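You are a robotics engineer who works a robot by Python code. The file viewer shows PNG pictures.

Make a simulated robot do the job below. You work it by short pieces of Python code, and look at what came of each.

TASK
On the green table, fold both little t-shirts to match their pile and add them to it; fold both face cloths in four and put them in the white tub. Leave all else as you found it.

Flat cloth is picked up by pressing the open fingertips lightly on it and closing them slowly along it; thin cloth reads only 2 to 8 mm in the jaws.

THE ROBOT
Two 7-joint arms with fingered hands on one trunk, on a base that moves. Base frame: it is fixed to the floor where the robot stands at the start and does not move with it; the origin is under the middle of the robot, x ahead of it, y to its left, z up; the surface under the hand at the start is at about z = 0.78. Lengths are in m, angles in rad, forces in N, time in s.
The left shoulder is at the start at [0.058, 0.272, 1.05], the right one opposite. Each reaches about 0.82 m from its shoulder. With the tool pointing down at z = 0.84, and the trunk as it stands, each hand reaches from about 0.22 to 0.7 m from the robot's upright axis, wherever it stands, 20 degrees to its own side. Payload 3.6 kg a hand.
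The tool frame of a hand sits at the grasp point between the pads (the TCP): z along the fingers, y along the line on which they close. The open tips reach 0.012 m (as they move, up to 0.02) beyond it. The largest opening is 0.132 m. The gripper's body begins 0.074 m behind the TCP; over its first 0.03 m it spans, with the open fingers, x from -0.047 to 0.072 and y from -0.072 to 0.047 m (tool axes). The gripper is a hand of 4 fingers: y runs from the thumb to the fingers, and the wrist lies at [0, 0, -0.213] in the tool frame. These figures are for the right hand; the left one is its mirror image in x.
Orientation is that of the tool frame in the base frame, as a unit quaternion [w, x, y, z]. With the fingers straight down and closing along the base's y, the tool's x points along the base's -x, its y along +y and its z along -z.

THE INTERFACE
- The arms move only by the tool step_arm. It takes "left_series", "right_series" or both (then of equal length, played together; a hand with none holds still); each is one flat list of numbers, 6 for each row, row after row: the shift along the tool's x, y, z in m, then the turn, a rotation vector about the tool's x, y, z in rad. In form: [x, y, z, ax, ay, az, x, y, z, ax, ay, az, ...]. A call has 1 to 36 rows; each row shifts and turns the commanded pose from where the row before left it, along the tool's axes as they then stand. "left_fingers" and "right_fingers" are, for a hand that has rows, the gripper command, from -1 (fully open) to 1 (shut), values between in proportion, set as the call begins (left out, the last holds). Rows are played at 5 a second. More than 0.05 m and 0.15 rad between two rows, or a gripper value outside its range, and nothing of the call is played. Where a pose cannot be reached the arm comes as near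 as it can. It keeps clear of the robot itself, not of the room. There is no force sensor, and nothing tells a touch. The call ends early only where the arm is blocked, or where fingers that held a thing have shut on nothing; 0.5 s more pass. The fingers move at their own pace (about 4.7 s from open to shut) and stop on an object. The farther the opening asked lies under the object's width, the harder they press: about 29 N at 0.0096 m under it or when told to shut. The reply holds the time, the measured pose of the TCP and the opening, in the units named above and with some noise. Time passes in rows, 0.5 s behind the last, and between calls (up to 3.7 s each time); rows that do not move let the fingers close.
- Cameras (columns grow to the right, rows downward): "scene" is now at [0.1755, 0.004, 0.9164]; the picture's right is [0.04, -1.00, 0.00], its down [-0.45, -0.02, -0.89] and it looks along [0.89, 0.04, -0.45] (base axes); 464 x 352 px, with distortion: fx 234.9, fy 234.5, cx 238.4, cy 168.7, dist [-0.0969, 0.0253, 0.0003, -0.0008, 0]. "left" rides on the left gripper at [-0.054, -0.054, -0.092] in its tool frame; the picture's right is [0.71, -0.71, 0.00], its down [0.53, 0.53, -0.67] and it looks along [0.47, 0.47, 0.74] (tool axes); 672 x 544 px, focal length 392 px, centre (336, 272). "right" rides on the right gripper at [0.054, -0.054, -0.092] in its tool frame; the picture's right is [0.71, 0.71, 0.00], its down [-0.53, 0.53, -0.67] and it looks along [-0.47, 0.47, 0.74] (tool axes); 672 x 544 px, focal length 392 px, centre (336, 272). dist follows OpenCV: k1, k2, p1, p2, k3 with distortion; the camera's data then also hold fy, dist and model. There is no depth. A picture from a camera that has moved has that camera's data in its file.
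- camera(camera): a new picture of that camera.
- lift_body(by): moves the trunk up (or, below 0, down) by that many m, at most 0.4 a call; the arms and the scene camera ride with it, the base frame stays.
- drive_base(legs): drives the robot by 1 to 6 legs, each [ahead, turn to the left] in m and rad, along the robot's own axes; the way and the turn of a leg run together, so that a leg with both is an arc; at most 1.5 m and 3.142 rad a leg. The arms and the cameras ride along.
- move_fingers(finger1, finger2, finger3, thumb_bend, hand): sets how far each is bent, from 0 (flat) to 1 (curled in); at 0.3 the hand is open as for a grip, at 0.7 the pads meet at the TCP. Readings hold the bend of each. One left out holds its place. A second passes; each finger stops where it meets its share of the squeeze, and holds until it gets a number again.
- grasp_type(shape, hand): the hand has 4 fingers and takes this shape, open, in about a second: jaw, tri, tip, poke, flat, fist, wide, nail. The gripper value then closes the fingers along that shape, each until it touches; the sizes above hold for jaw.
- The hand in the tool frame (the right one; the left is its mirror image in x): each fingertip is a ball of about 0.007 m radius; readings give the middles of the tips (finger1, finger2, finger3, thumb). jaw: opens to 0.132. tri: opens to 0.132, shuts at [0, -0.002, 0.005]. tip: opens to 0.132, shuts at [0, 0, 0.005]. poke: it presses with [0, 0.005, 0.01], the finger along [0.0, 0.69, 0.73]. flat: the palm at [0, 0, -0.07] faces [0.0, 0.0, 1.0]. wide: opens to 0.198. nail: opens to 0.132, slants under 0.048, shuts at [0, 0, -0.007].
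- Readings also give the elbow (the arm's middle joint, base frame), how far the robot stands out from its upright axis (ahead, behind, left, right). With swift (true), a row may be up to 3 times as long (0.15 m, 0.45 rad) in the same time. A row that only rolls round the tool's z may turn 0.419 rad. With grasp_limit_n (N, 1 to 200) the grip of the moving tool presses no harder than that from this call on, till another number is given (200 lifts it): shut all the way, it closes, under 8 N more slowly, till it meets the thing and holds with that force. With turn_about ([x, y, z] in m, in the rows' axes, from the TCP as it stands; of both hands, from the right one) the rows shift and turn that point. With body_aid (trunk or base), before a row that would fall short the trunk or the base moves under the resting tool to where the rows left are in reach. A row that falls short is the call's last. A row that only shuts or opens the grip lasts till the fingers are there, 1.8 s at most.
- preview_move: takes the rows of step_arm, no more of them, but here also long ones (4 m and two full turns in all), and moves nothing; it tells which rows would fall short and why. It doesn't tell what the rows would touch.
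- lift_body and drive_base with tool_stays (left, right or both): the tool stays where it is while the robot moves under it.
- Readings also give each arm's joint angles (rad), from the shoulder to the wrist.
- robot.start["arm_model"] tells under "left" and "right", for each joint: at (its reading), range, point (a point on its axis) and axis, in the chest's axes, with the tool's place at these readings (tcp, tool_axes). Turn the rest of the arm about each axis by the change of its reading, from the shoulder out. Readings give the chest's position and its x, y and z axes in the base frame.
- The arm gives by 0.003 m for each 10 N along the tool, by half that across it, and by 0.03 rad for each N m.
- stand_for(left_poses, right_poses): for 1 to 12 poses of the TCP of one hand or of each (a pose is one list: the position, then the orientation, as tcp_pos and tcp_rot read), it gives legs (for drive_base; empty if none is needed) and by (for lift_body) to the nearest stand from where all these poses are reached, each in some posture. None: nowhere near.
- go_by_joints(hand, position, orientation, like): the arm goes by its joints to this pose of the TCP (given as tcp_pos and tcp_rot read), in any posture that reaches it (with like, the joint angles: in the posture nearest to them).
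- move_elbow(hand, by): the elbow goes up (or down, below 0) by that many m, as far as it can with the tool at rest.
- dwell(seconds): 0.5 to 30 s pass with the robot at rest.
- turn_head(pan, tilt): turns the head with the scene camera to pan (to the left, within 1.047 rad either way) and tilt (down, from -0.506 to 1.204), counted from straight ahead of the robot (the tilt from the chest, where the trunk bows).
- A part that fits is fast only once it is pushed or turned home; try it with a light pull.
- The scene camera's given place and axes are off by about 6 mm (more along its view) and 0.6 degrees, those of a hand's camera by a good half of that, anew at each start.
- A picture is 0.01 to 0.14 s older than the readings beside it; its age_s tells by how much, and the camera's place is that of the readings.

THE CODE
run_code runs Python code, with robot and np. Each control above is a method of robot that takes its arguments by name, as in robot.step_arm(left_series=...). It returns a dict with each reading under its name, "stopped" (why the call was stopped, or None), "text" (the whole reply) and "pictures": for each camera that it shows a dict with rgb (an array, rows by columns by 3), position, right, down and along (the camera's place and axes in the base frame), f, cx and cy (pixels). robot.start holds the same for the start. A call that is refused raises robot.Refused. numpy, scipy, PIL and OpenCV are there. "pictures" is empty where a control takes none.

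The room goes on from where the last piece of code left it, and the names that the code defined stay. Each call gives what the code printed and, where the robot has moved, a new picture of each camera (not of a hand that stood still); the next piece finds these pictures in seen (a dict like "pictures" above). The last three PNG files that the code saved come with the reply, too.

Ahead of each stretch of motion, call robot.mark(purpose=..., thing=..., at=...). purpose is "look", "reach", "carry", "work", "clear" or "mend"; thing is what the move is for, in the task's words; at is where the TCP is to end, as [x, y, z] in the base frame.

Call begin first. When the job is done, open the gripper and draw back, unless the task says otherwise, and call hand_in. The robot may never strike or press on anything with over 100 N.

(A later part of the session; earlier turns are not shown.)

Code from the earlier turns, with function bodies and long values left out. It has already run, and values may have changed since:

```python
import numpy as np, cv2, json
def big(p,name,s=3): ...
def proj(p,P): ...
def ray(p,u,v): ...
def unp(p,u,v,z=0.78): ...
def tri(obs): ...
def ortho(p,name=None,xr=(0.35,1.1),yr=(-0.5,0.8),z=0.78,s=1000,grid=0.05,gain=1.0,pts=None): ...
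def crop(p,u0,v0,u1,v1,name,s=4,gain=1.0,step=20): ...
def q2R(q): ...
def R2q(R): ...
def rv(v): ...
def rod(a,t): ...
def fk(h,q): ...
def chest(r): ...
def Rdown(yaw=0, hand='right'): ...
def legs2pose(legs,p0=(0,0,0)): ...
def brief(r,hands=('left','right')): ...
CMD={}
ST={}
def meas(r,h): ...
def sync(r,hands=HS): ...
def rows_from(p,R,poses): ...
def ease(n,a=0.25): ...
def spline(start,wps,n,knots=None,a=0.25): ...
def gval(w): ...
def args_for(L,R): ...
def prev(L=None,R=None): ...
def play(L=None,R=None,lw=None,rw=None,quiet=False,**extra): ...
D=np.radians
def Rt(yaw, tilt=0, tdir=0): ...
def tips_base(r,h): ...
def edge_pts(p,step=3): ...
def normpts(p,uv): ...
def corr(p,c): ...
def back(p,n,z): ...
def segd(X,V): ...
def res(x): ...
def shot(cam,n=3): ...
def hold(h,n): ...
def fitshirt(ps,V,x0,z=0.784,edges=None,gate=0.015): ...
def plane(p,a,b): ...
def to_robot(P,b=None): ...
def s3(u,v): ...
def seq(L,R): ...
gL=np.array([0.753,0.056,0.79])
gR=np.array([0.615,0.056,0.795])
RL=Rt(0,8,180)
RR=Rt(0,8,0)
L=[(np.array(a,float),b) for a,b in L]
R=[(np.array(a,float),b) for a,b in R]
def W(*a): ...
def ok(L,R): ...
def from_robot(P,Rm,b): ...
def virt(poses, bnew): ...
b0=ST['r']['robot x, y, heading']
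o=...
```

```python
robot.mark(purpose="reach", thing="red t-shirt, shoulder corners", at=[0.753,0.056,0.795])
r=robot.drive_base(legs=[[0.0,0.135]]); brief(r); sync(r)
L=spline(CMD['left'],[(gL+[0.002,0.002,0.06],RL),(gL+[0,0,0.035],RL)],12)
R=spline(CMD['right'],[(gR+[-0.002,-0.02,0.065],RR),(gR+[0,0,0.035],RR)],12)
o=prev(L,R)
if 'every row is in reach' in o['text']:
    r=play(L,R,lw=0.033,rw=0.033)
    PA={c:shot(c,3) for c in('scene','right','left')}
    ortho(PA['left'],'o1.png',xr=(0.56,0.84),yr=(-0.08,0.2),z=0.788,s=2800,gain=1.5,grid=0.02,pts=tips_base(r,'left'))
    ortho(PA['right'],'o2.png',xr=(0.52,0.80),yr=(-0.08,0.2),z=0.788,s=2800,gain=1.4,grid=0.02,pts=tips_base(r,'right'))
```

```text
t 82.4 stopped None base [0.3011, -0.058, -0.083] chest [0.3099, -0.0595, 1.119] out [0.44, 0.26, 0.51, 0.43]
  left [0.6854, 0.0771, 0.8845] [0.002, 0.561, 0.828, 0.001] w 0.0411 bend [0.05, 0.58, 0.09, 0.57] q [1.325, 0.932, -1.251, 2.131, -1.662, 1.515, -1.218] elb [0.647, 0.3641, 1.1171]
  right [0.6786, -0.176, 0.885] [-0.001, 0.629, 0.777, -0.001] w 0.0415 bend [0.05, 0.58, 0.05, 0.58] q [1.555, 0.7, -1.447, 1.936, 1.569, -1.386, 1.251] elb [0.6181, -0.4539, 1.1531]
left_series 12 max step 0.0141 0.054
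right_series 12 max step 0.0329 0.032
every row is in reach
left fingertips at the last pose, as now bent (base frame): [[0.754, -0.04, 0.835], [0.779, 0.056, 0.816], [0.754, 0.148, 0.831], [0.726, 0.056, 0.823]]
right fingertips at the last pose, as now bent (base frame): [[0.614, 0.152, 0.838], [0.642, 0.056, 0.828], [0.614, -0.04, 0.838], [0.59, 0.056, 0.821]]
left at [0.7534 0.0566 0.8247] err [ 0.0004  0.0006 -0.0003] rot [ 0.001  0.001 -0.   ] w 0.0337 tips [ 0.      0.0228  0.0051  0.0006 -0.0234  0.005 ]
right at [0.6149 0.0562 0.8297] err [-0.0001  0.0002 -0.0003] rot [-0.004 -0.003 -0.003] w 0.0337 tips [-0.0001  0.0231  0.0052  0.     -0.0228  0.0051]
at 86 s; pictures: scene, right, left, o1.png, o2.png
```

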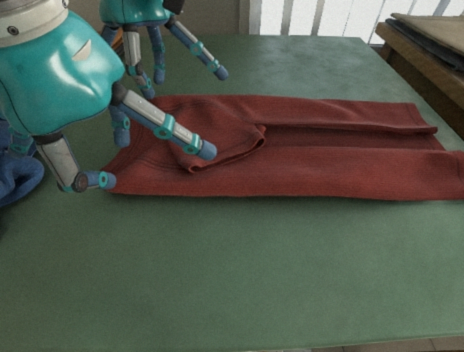

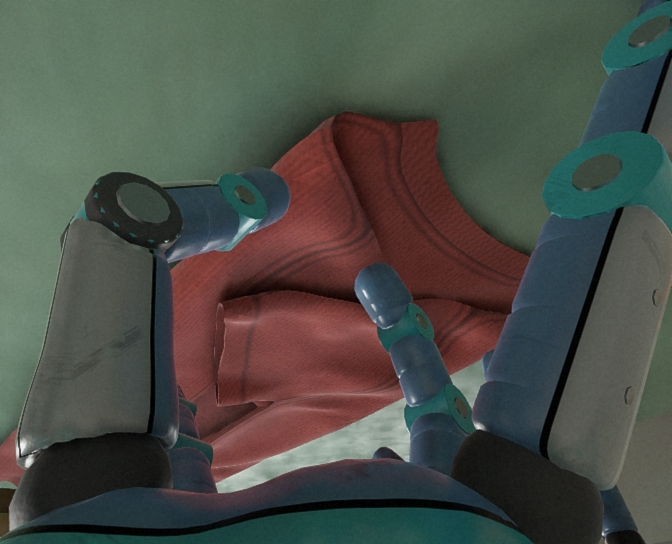

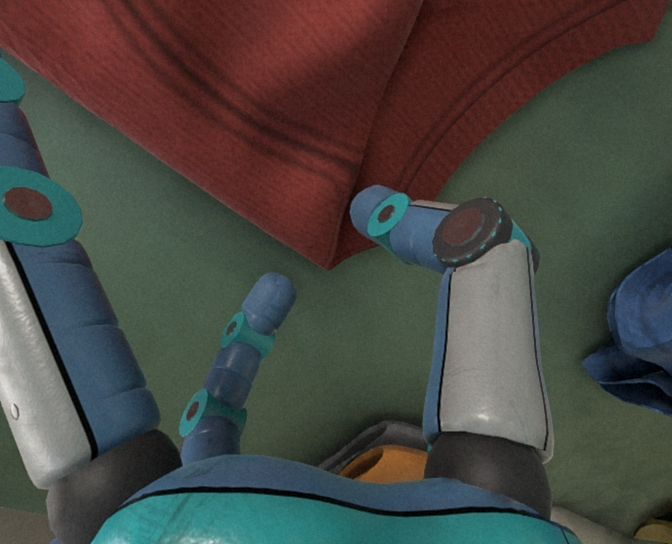

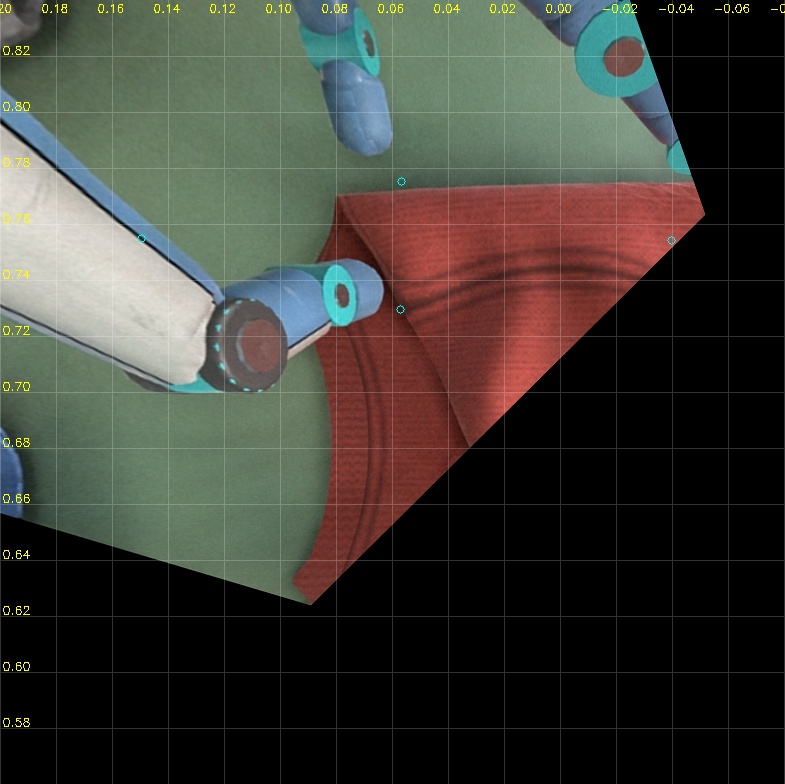

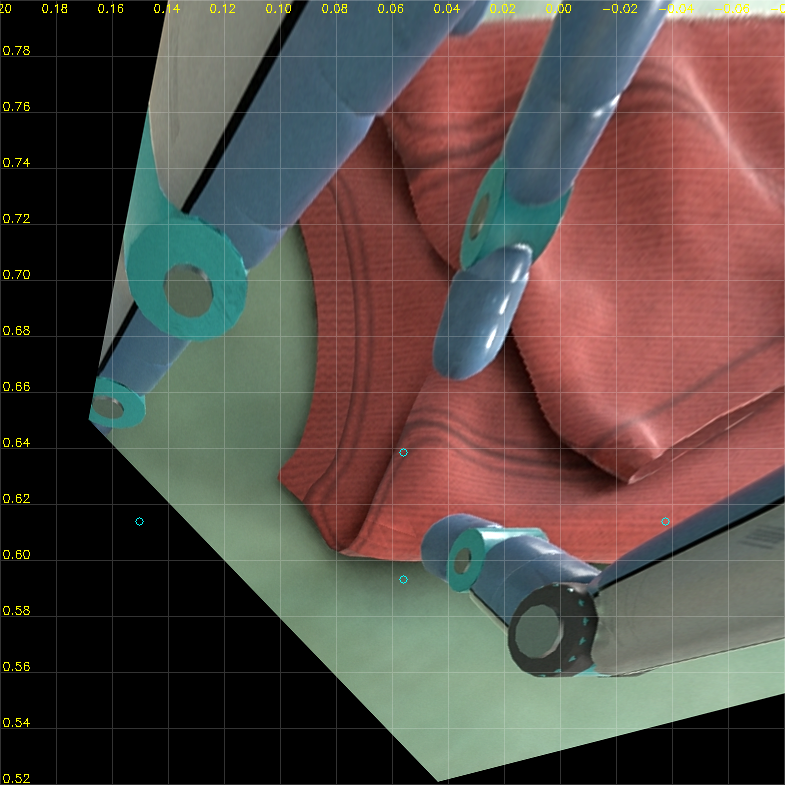

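```python
gL=np.array([0.753,0.048,0.7885]); gR=np.array([0.618,0.048,0.7935])
L=spline(CMD['left'],[(gL+[0,0,0.012],RL),(gL,RL)],6,a=0.4)
R=spline(CMD['right'],[(gR+[0,0,0.012],RR),(gR,RR)],6,a=0.4)
r=play(L,R); print(r['left_bend'],r['right_bend'])
```

```text
left at [0.7546 0.0485 0.7919] err [0.0016 0.0005 0.0034] rot [ 0.001 -0.011 -0.   ] w 0.034 tips [ 0.0005  0.0201  0.0037  0.0006 -0.0234  0.005 ]
right at [0.6166 0.0483 0.7965] err [-0.0014  0.0003  0.003 ] rot [-0.001  0.002 -0.   ] w 0.0343 tips [-0.0001  0.024   0.0055  0.0005 -0.0221  0.0035]
[0.05, 0.62, 0.08, 0.6] [0.07, 0.6, 0.07, 0.6]
at 87 s; pictures: scene, right, left
```

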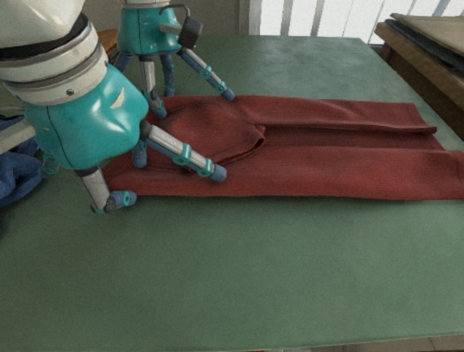

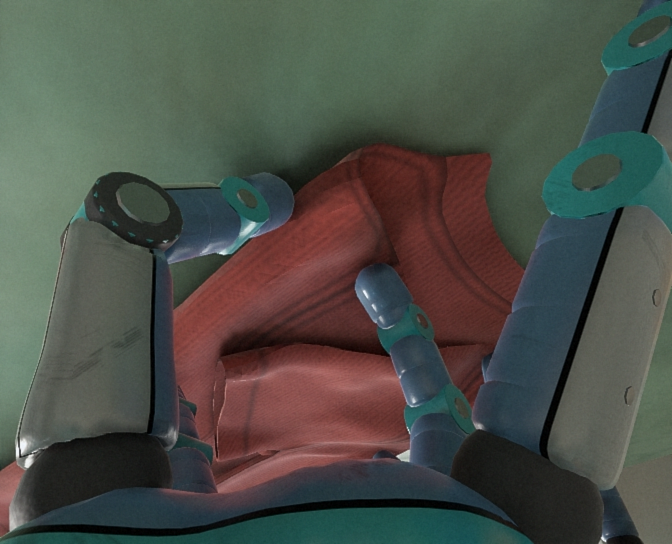

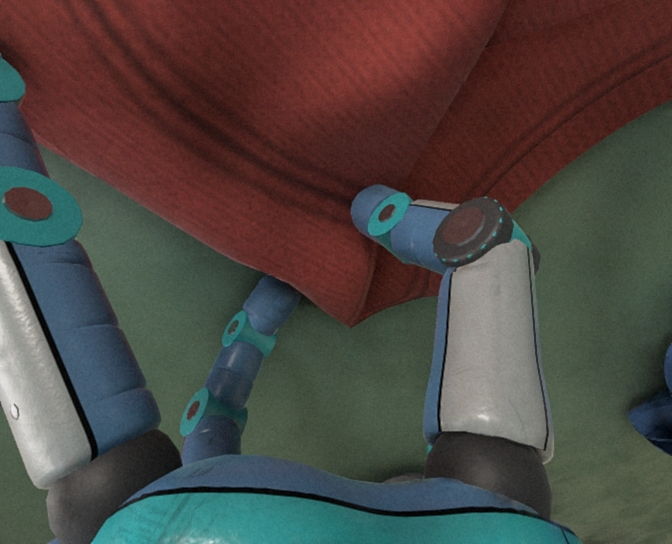

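```python
def fing(h,**kw):
    r=robot.move_fingers(hand=h,**kw); ST['r']=r
    print(h,'w',r[h+'_width'],'bend',r[h+'_bend'],'tips',np.array(r[h+'_fingertips']).round(4).tolist(),'at',r[h+'_tcp_pos'],r['stopped']); return r
r=fing('left',finger1=0.0,finger2=0.8,finger3=0.0,thumb_bend=0.8)
r=fing('right',finger1=0.0,finger2=0.8,finger3=0.0,thumb_bend=0.8)
print(r['text'][:300])
```

```text
left w 0.0836 bend [0.0, 0.65, 0.0, 0.74] tips [[-0.0976, 0.0002, -0.0109], [-0.0003, 0.0162, 0.0054], [0.0979, 0.0008, -0.0107], [0.0, 0.0017, -0.0002]] at [0.7539, 0.0476, 0.7926] None
right w 0.0853 bend [0.0, 0.73, 0.0, 0.7] tips [[0.0984, -0.0002, -0.011], [-0.0001, 0.004, 0.0006], [-0.0989, 0.0006, -0.0124], [0.0002, -0.008, 0.0077]] at [0.6159, 0.0484, 0.7973] None
clock: 89.8
left_tcp_pos: [0.7539, 0.0476, 0.7926]
left_tcp_rot: [-0.046, 0.706, 0.706, -0.046]
left_width: 0.0836
left_shape: fingers
left_bend: [0.0, 0.65, 0.0, 0.74]
left_fingertips: [[-0.0976, 0.0002, -0.0109], [-0.0003, 0.0162, 0.0054], [0.0988, 0.0009, -0.0122], [0.0, 0.0017, -0.0002]]
left_jo
at 90 s; pictures: scene, right, left
```

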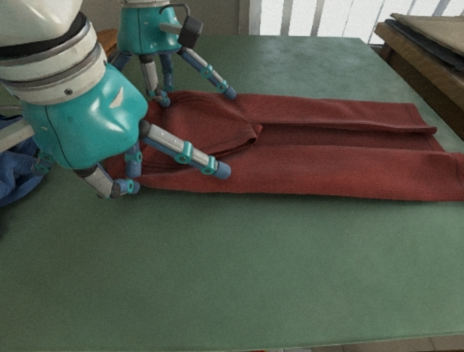

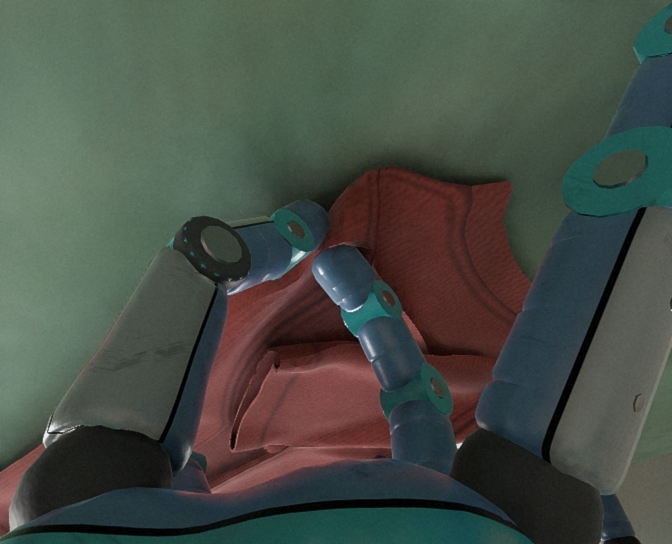

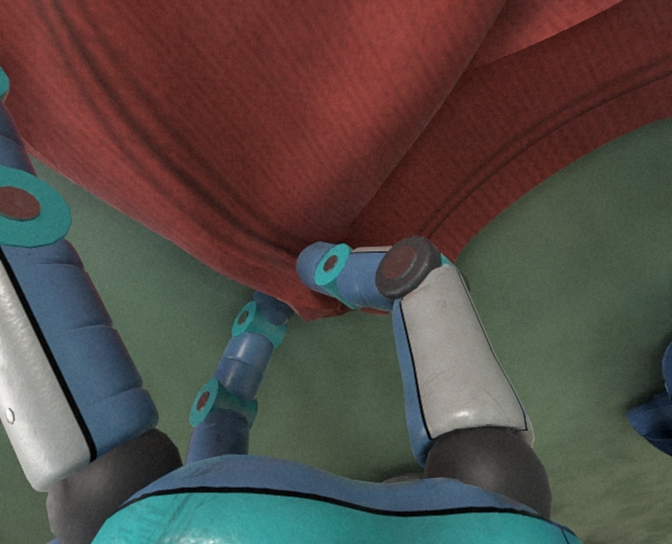

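```python
robot.mark(purpose="work", thing="red t-shirt, fold in half", at=[0.745,-0.18,0.825])
L=spline(CMD['left'],[([0.751,0.05,0.845],RL)],6)
R=spline(CMD['right'],[([0.618,0.05,0.85],RR)],6)
r=play(L,R); print(r['left_bend'],r['right_bend'])
big(shot('scene'),'s1.png')
```

```text
left at [0.7511 0.0506 0.8453] err [0.0001 0.0006 0.0003] rot [ 0.002 -0.002  0.001] w 0.0836 tips [ 0.0004  0.0182  0.0077 -0.0002  0.0051 -0.0029]
right at [0.6178 0.0502 0.8498] err [-0.0002  0.0002 -0.0002] rot [-0.001 -0.003 -0.002] w 0.0864 tips [-0.0001  0.004   0.0006  0.0004 -0.007   0.008 ]
[0.0, 0.63, 0.0, 0.77] [0.0, 0.73, 0.0, 0.7]
at 92 s; pictures: scene, right, left, s1.png
```

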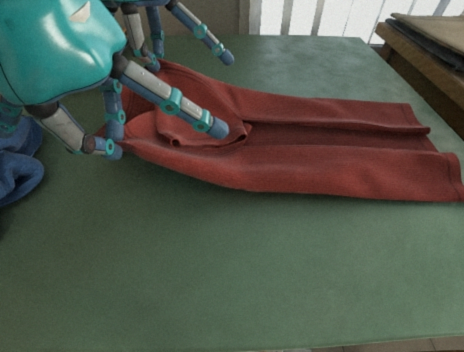

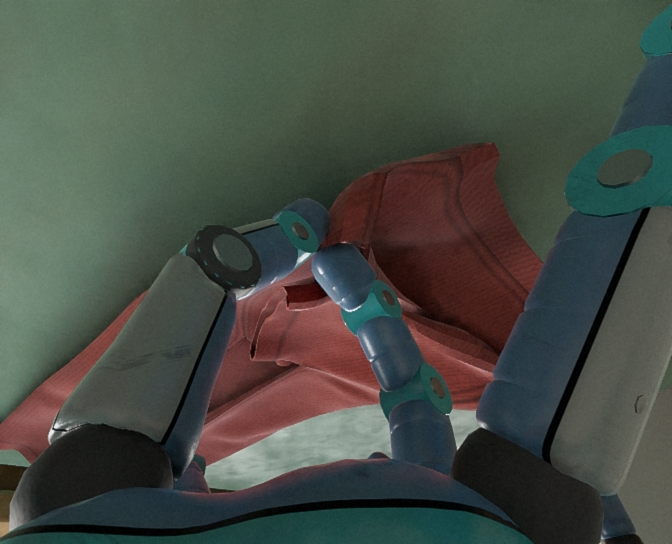

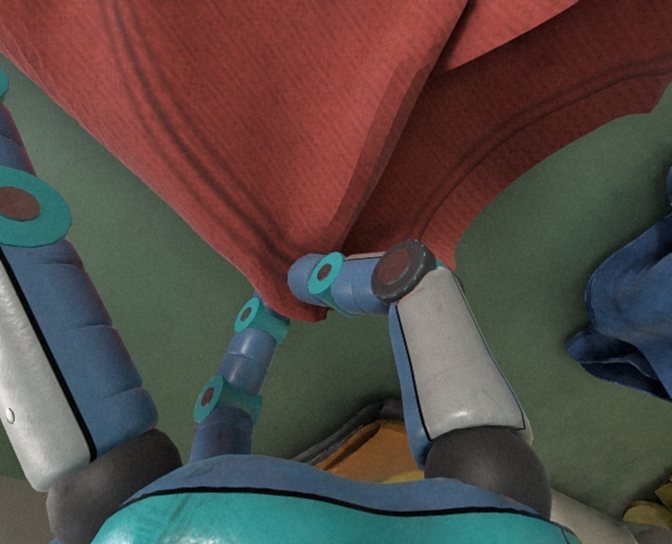

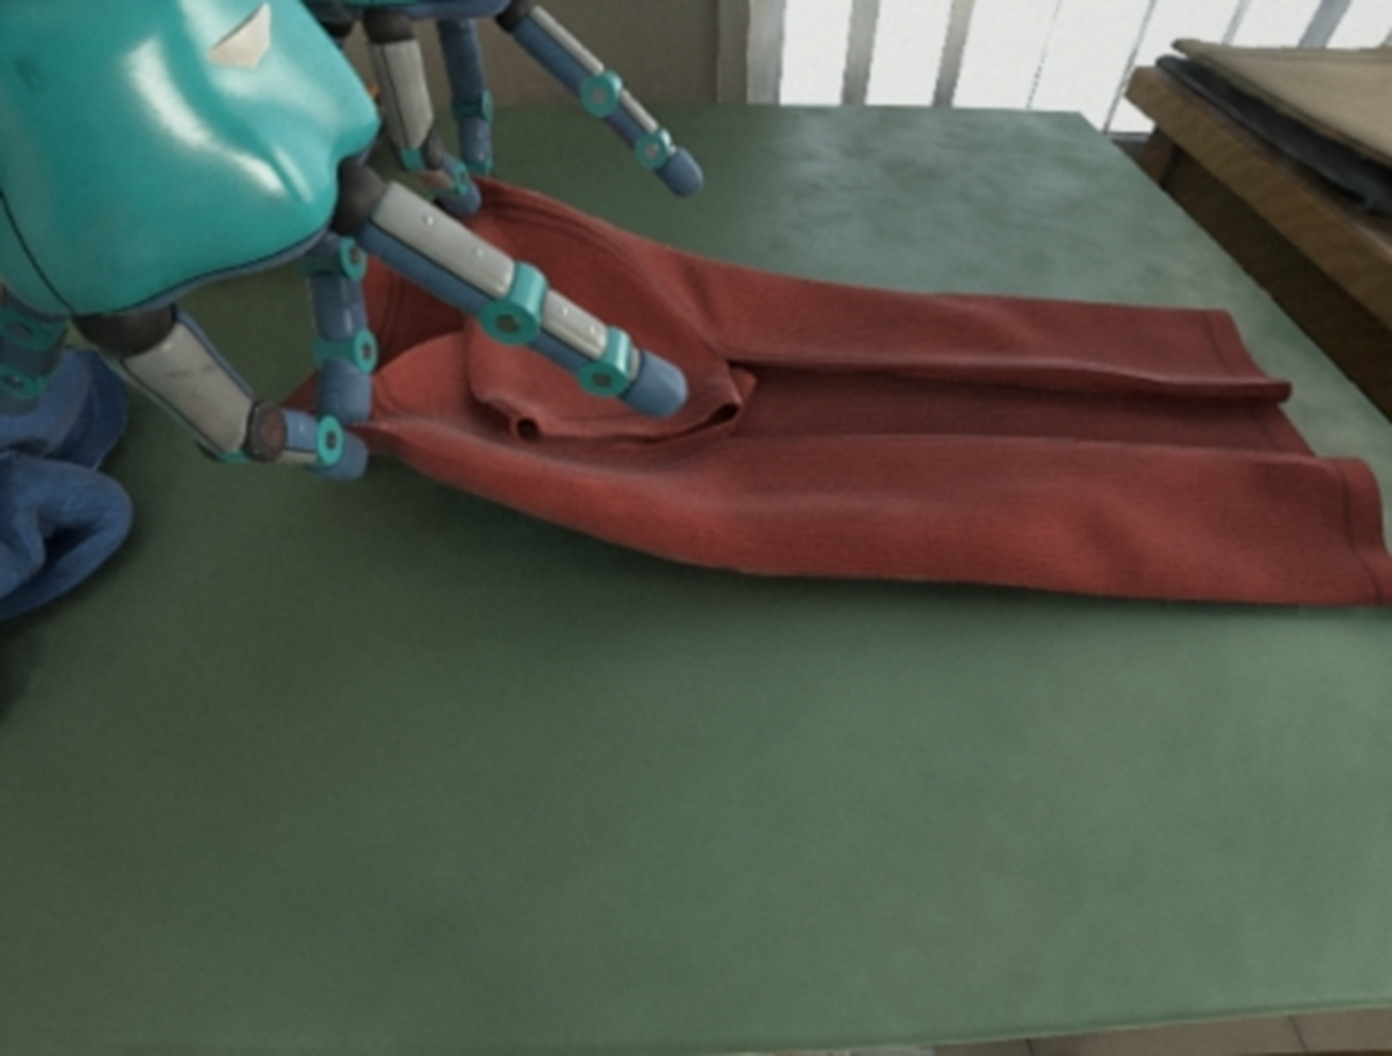

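```python
L=spline(CMD['left'],[([0.751,0.066,0.92],RL),([0.751,0.066,1.03],RL)],13)
R=spline(CMD['right'],[([0.617,0.064,0.925],RR),([0.617,0.064,1.033],RR)],13)
o=prev(L,R)
if 'every row is in reach' in o['text']:
    r=play(L,R); print(r['left_bend'],r['right_bend'])
    p=shot('scene'); big(p,'s1.png'); ortho(p,'o1.png',xr=(0.5,0.95),yr=(-0.42,0.15),z=0.786,s=2000,gain=1.5,grid=0.02)
```

```text
left_series 13 max step 0.0191 0.0
right_series 13 max step 0.0189 0.0
right hand would fall short: row 4, 5, 6, 7, 8, 9, 10, 11, 12 (row 4: the arm would meet the robot's body; short by 0.009 m and 0.0 rad; the last pose is in reach with the trunk moved by -0.1 m; with body_aid the robot looks for a place from which the rows are in reach)
left fingertips at the last pose, as now bent (base frame): [[0.752, -0.032, 1.04], [0.767, 0.066, 1.019], [0.753, 0.165, 1.041], [0.756, 0.066, 1.032]]
right fingertips at the last pose, as now bent (base frame): [[0.615, 0.163, 1.044], [0.62, 0.064, 1.033], [0.615, -0.035, 1.044], [0.611, 0.064, 1.023]]
at 92 s; pictures: scene
```

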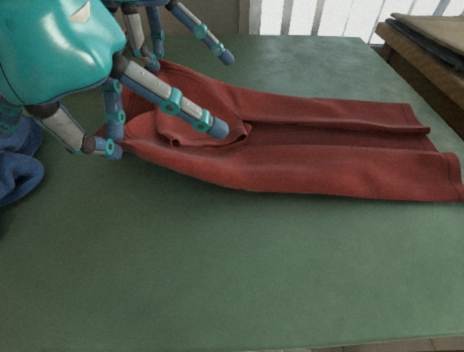

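```python
EX,EY,EZ=np.eye(3)
def Rx(a): return rod(EX,D(a))
def Ry(a): return rod(EY,D(a))
def Rz(a): return rod(EZ,D(a))
L=spline(CMD['left'],[([0.751,0.09,0.915],Rx(16)@RL),([0.751,0.125,0.99],Rx(30)@RL)],14)
R=spline(CMD['right'],[([0.617,0.09,0.92],Rx(16)@RR),([0.617,0.125,0.994],Rx(30)@RR)],14)
o=prev(L,R)
if 'every row is in reach' in o['text']:
    r=play(L,R); print(r['left_bend'],r['right_bend'])
    p=shot('scene'); big(p,'s1.png'); ortho(p,'o1.png',xr=(0.5,0.95),yr=(-0.42,0.15),z=0.786,s=2000,gain=1.5,grid=0.02)
```

```text
left_series 14 max step 0.0159 0.053
right_series 14 max step 0.0158 0.053
every row is in reach
left fingertips at the last pose, as now bent (base frame): [[0.752, 0.035, 0.95], [0.767, 0.13, 0.981], [0.753, 0.205, 1.049], [0.756, 0.124, 0.992]]
right fingertips at the last pose, as now bent (base frame): [[0.615, 0.204, 1.053], [0.62, 0.124, 0.994], [0.615, 0.033, 0.954], [0.611, 0.129, 0.985]]
left at [0.7511 0.1253 0.99  ] err [0.0001 0.0003 0.    ] rot [0.001 0.004 0.   ] w 0.0836 tips [ 0.0004  0.0182  0.0077 -0.0002  0.0051 -0.0029]
right at [0.6168 0.1248 0.9932] err [-0.0002 -0.0002 -0.0008] rot [-0.     0.001 -0.002] w 0.087 tips [-0.0001  0.004   0.0006  0.0004 -0.007   0.008 ]
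[0.0, 0.63, 0.0, 0.77] [0.0, 0.73, 0.0, 0.7]
at 95 s; pictures: scene, right, left, s1.png, o1.png
```

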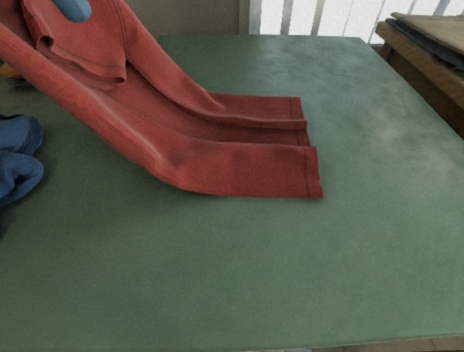

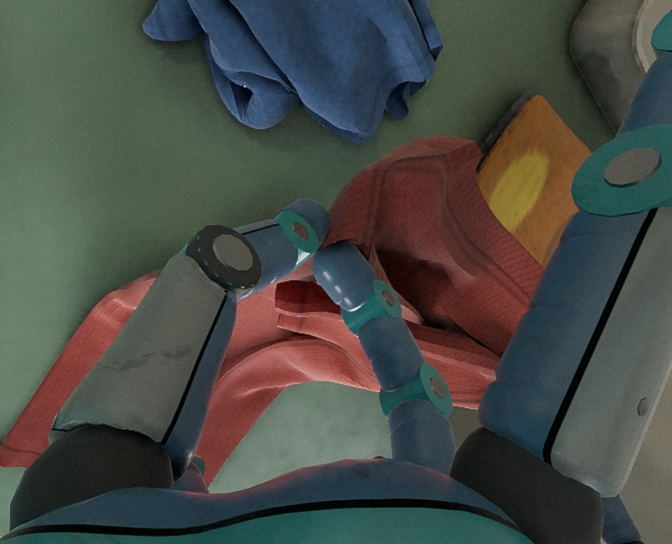

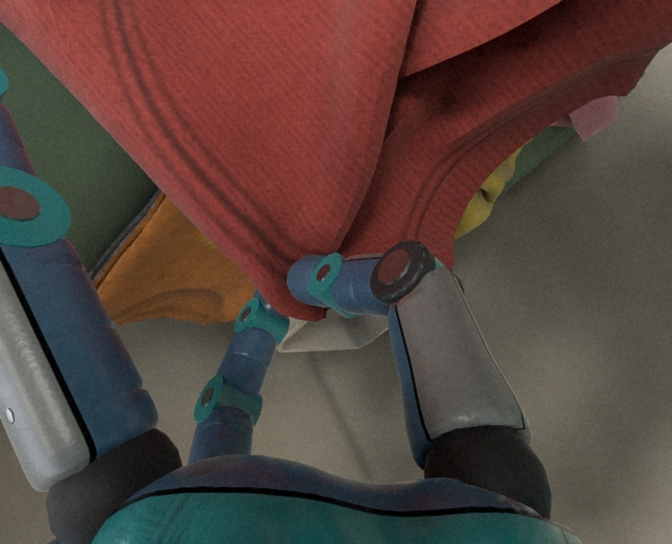

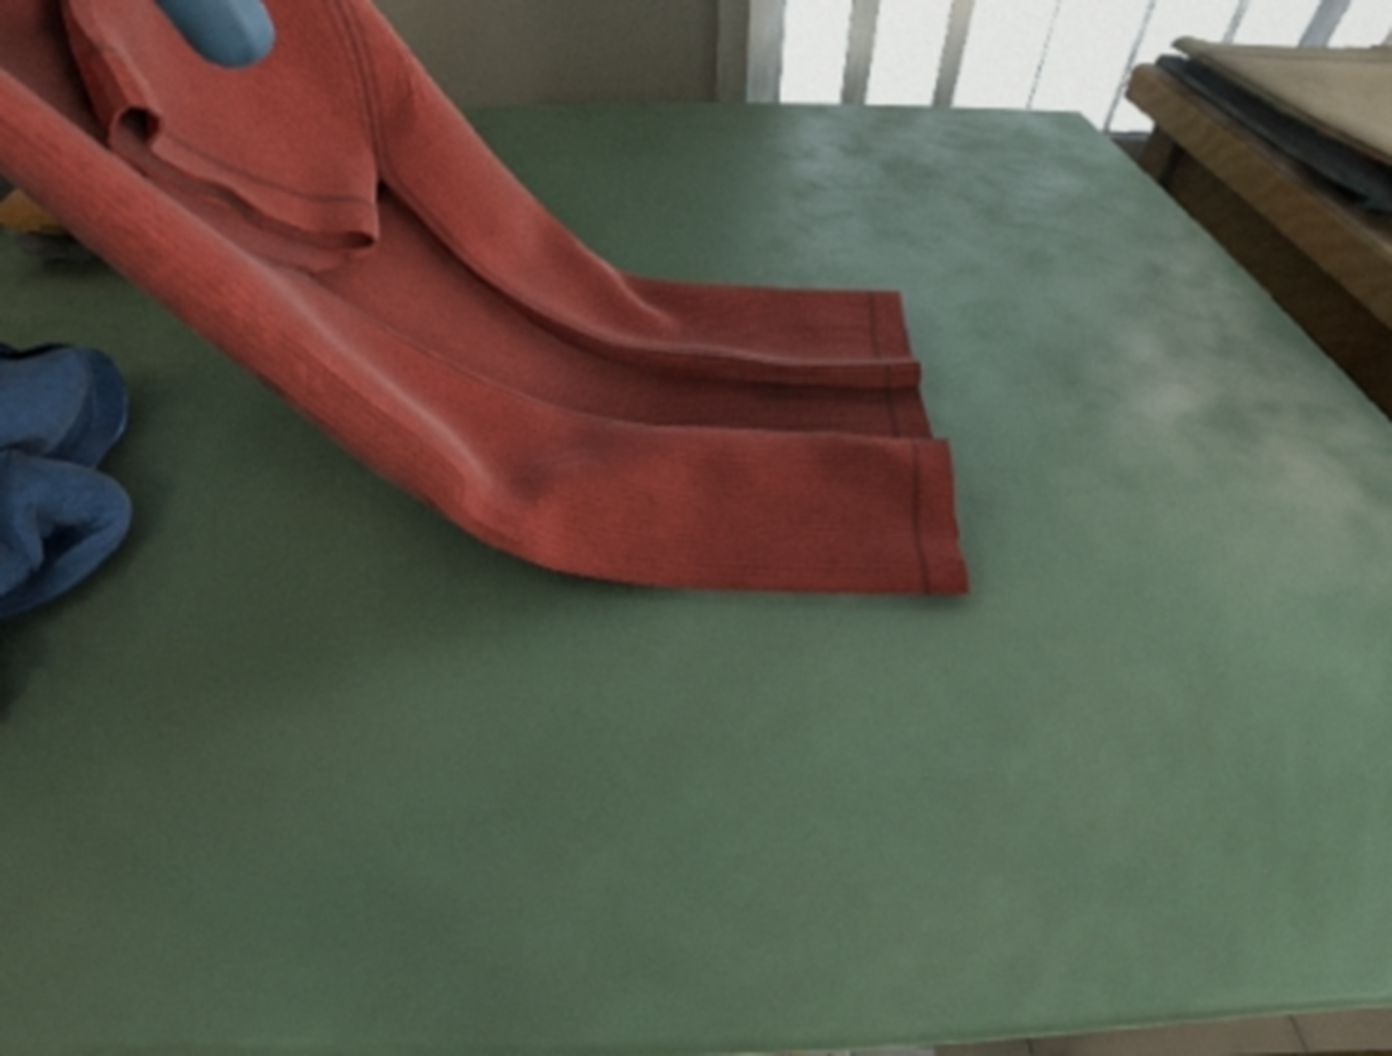

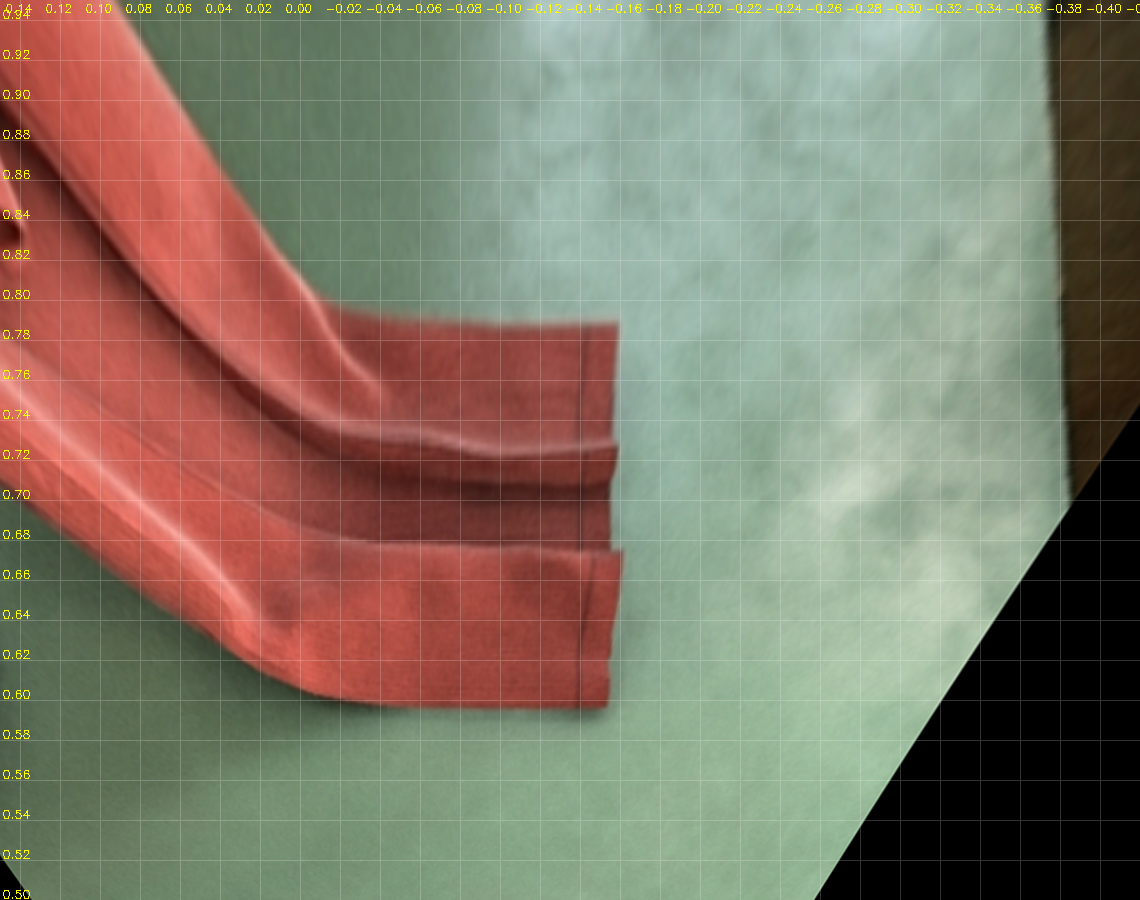

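```python
K=[0,0.26,0.62,0.9,1]
for aL,tL in [(20,2),(16,2),(12,2),(8,2)]:
    L=spline(CMD['left'],[([0.753,0.055,0.968],Rx(30)@RL),([0.755,-0.035,0.893],Rx(26)@Rt(0,5,180)),([0.756,-0.105,0.838],Rx(aL+2)@Rt(0,tL,180)),([0.756,-0.126,0.822],Rx(aL)@Rt(0,tL,180))],20,knots=K)
    R=spline(CMD['right'],[([0.618,0.055,0.972],Rx(30)@RR),([0.619,-0.035,0.897],Rx(28)@RR),([0.62,-0.105,0.843],Rx(24)@RR),([0.62,-0.126,0.826],Rx(21)@RR)],20,knots=K)
    good,t=ok(L,R); print(aL,t)
    if good: break
if good:
    r=play(L,R); print(r['left_bend'],r['right_bend'])
    p=shot('scene'); big(p,'s1.png'); ortho(p,'o1.png',xr=(0.5,0.95),yr=(-0.3,0.15),z=0.79,s=2000,gain=1.5,grid=0.02)
```

```text
20 left hand would fall short: row 17 (row 17: the arm would meet the robot's body; short by 0.004 m and 0.0 rad; the last pose is in reach with the trunk moved by -0.15 m; with body_aid the robot looks for a place from which the row
16 every row is in reach
left at [ 0.7563 -0.1261  0.8215] err [ 0.0003 -0.0001 -0.0005] rot [0.002 0.002 0.001] w 0.0836 tips [ 0.0004  0.0182  0.0077 -0.0003  0.005  -0.0034]
right at [ 0.6201 -0.1268  0.8262] err [ 0.0001 -0.0008  0.0002] rot [ 0.001  0.002 -0.001] w 0.087 tips [-0.0001  0.004   0.0006  0.0004 -0.007   0.008 ]
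[0.0, 0.63, 0.0, 0.77] [0.0, 0.73, 0.0, 0.7]
at 100 s; pictures: scene, right, left, s1.png, o1.png
```

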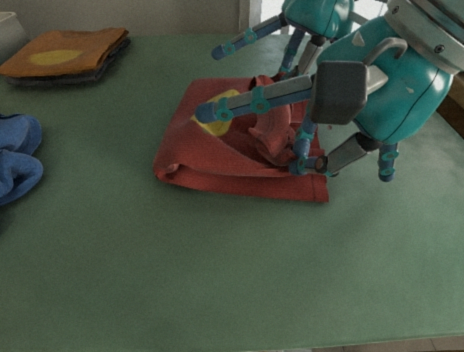

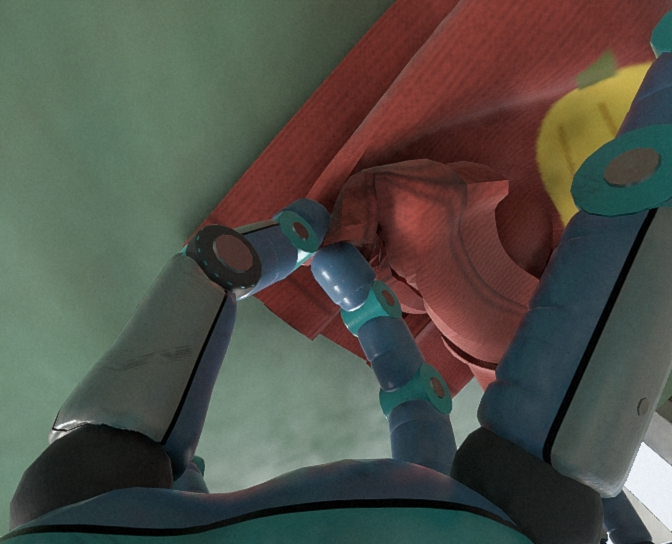

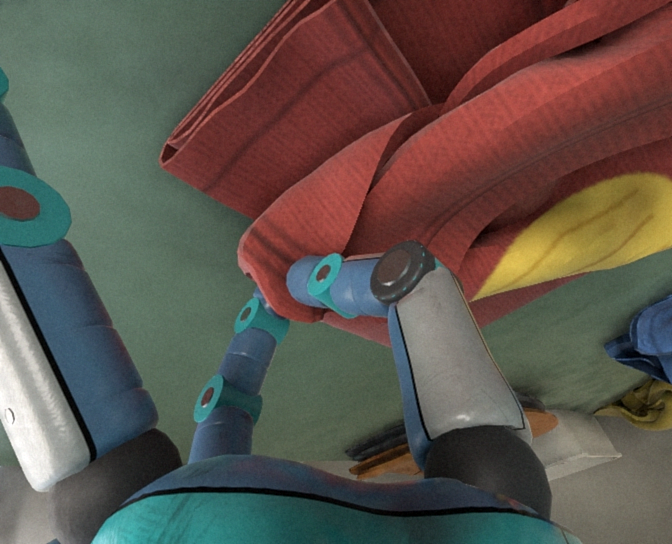

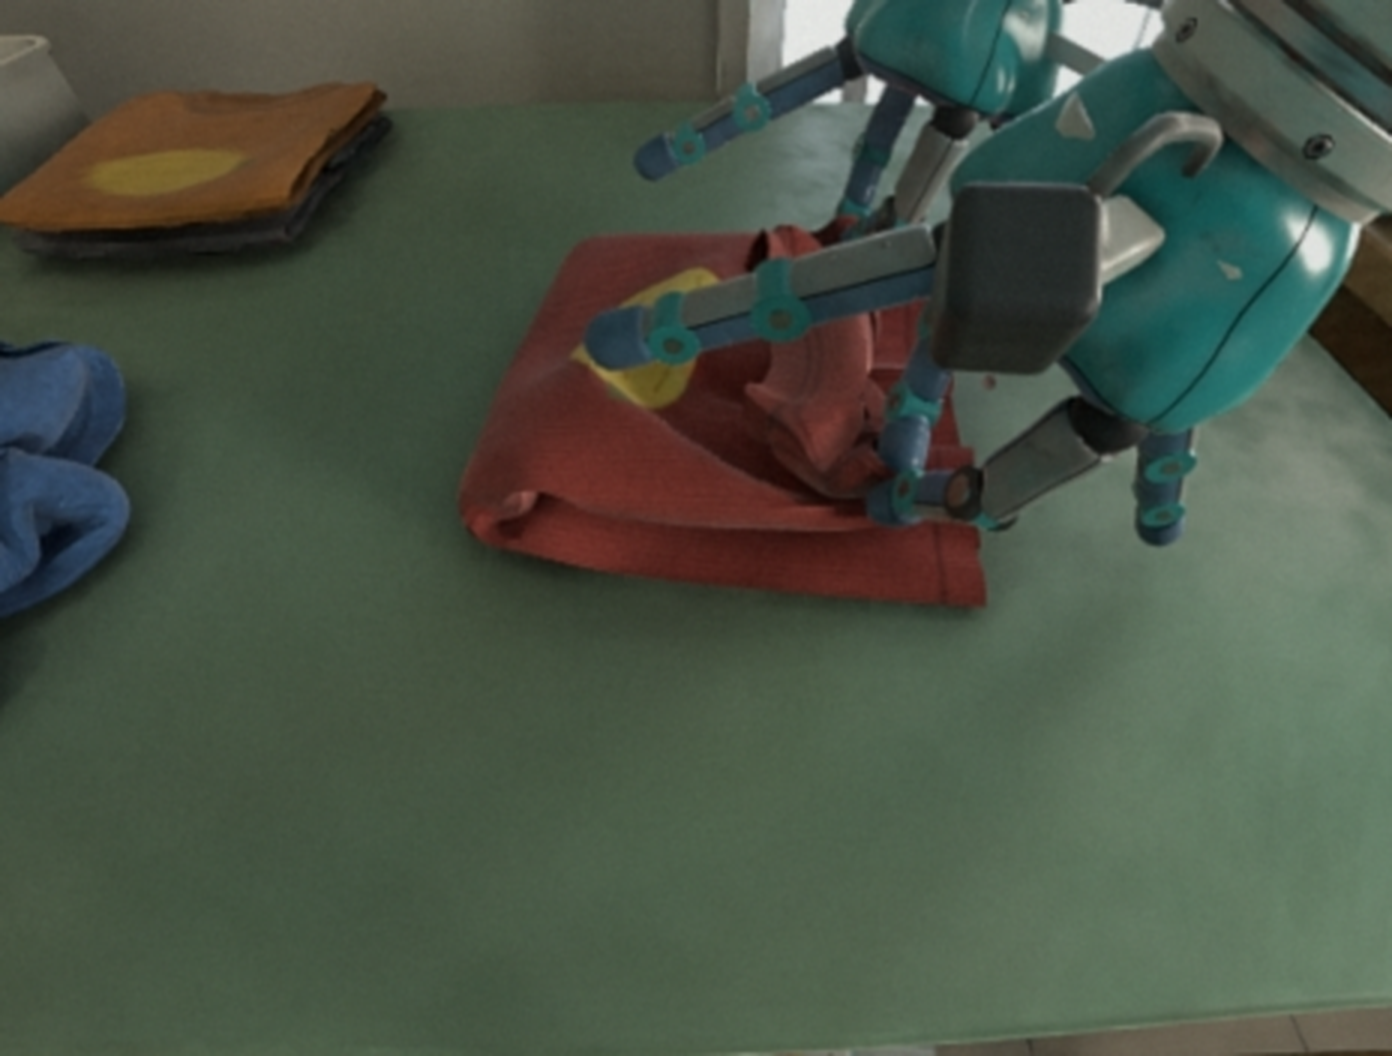

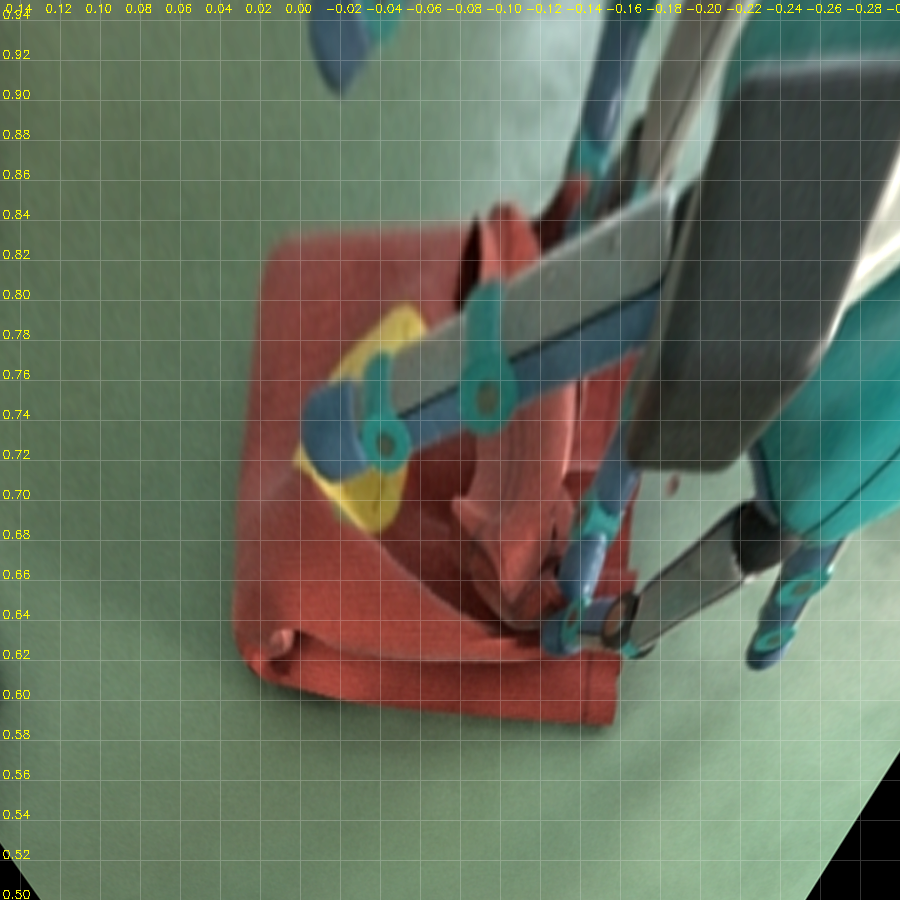

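```python
robot.mark(purpose="clear", thing="red t-shirt, half fold", at=[0.76,-0.12,0.90])
L=spline(CMD['left'],[([0.759,-0.118,0.818],Rx(15)@Rt(0,3,180))],5)
R=spline(CMD['right'],[([0.613,-0.118,0.822],Rx(19)@RR)],5)
L+=spline(L[-1],[([0.768,-0.14,0.835],Rx(10)@Rt(0,0,180)),([0.765,-0.13,0.865],Rx(4)@Rt(0)),([0.765,-0.08,0.91],Rt(0))],10)
R+=spline(R[-1],[([0.607,-0.145,0.838],Rx(16)@RR),([0.607,-0.16,0.865],Rx(12)@RR),([0.62,-0.19,0.90],Rx(6)@Rt(0))],10)
o=prev(L,R)
if 'every row is in reach' in o['text']:
    r=play(L,R,lw=0.04,rw=0.04); print(r['left_bend'],r['right_bend'],r['left_shape'])
    PA={c:shot(c,3) for c in('scene','right','left')}
    p=PA['scene']; big(p,'s1.png'); ortho(p,'o1.png',xr=(0.5,0.95),yr=(-0.3,0.15),z=0.79,s=2000,gain=1.5,grid=0.02)
```

```text
left_series 15 max step 0.0195 0.051
right_series 15 max step 0.0158 0.049
every row is in reach
left fingertips at the last pose, as now bent (base frame): [[0.765, -0.178, 0.921], [0.782, -0.08, 0.901], [0.765, 0.019, 0.921], [0.77, -0.08, 0.913]]
right fingertips at the last pose, as now bent (base frame): [[0.62, -0.092, 0.923], [0.624, -0.191, 0.899], [0.62, -0.291, 0.902], [0.613, -0.19, 0.891]]
left at [ 0.7657 -0.0805  0.9096] err [ 0.0007 -0.0005 -0.0004] rot [ 0.    -0.003  0.   ] w 0.0394 tips [ 0.0003  0.0277  0.0057 -0.0001 -0.0269  0.0051]
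right at [ 0.6207 -0.1907  0.8994] err [ 0.0007 -0.0007 -0.0006] rot [ 0.003 -0.006 -0.   ] w 0.0405 tips [ 0.0002  0.0268  0.0052 -0.0002 -0.0267  0.0053]
[0.05, 0.58, 0.05, 0.58] [0.04, 0.58, 0.04, 0.58] tip
at 103 s; pictures: scene, right, left, s1.png, o1.png
```

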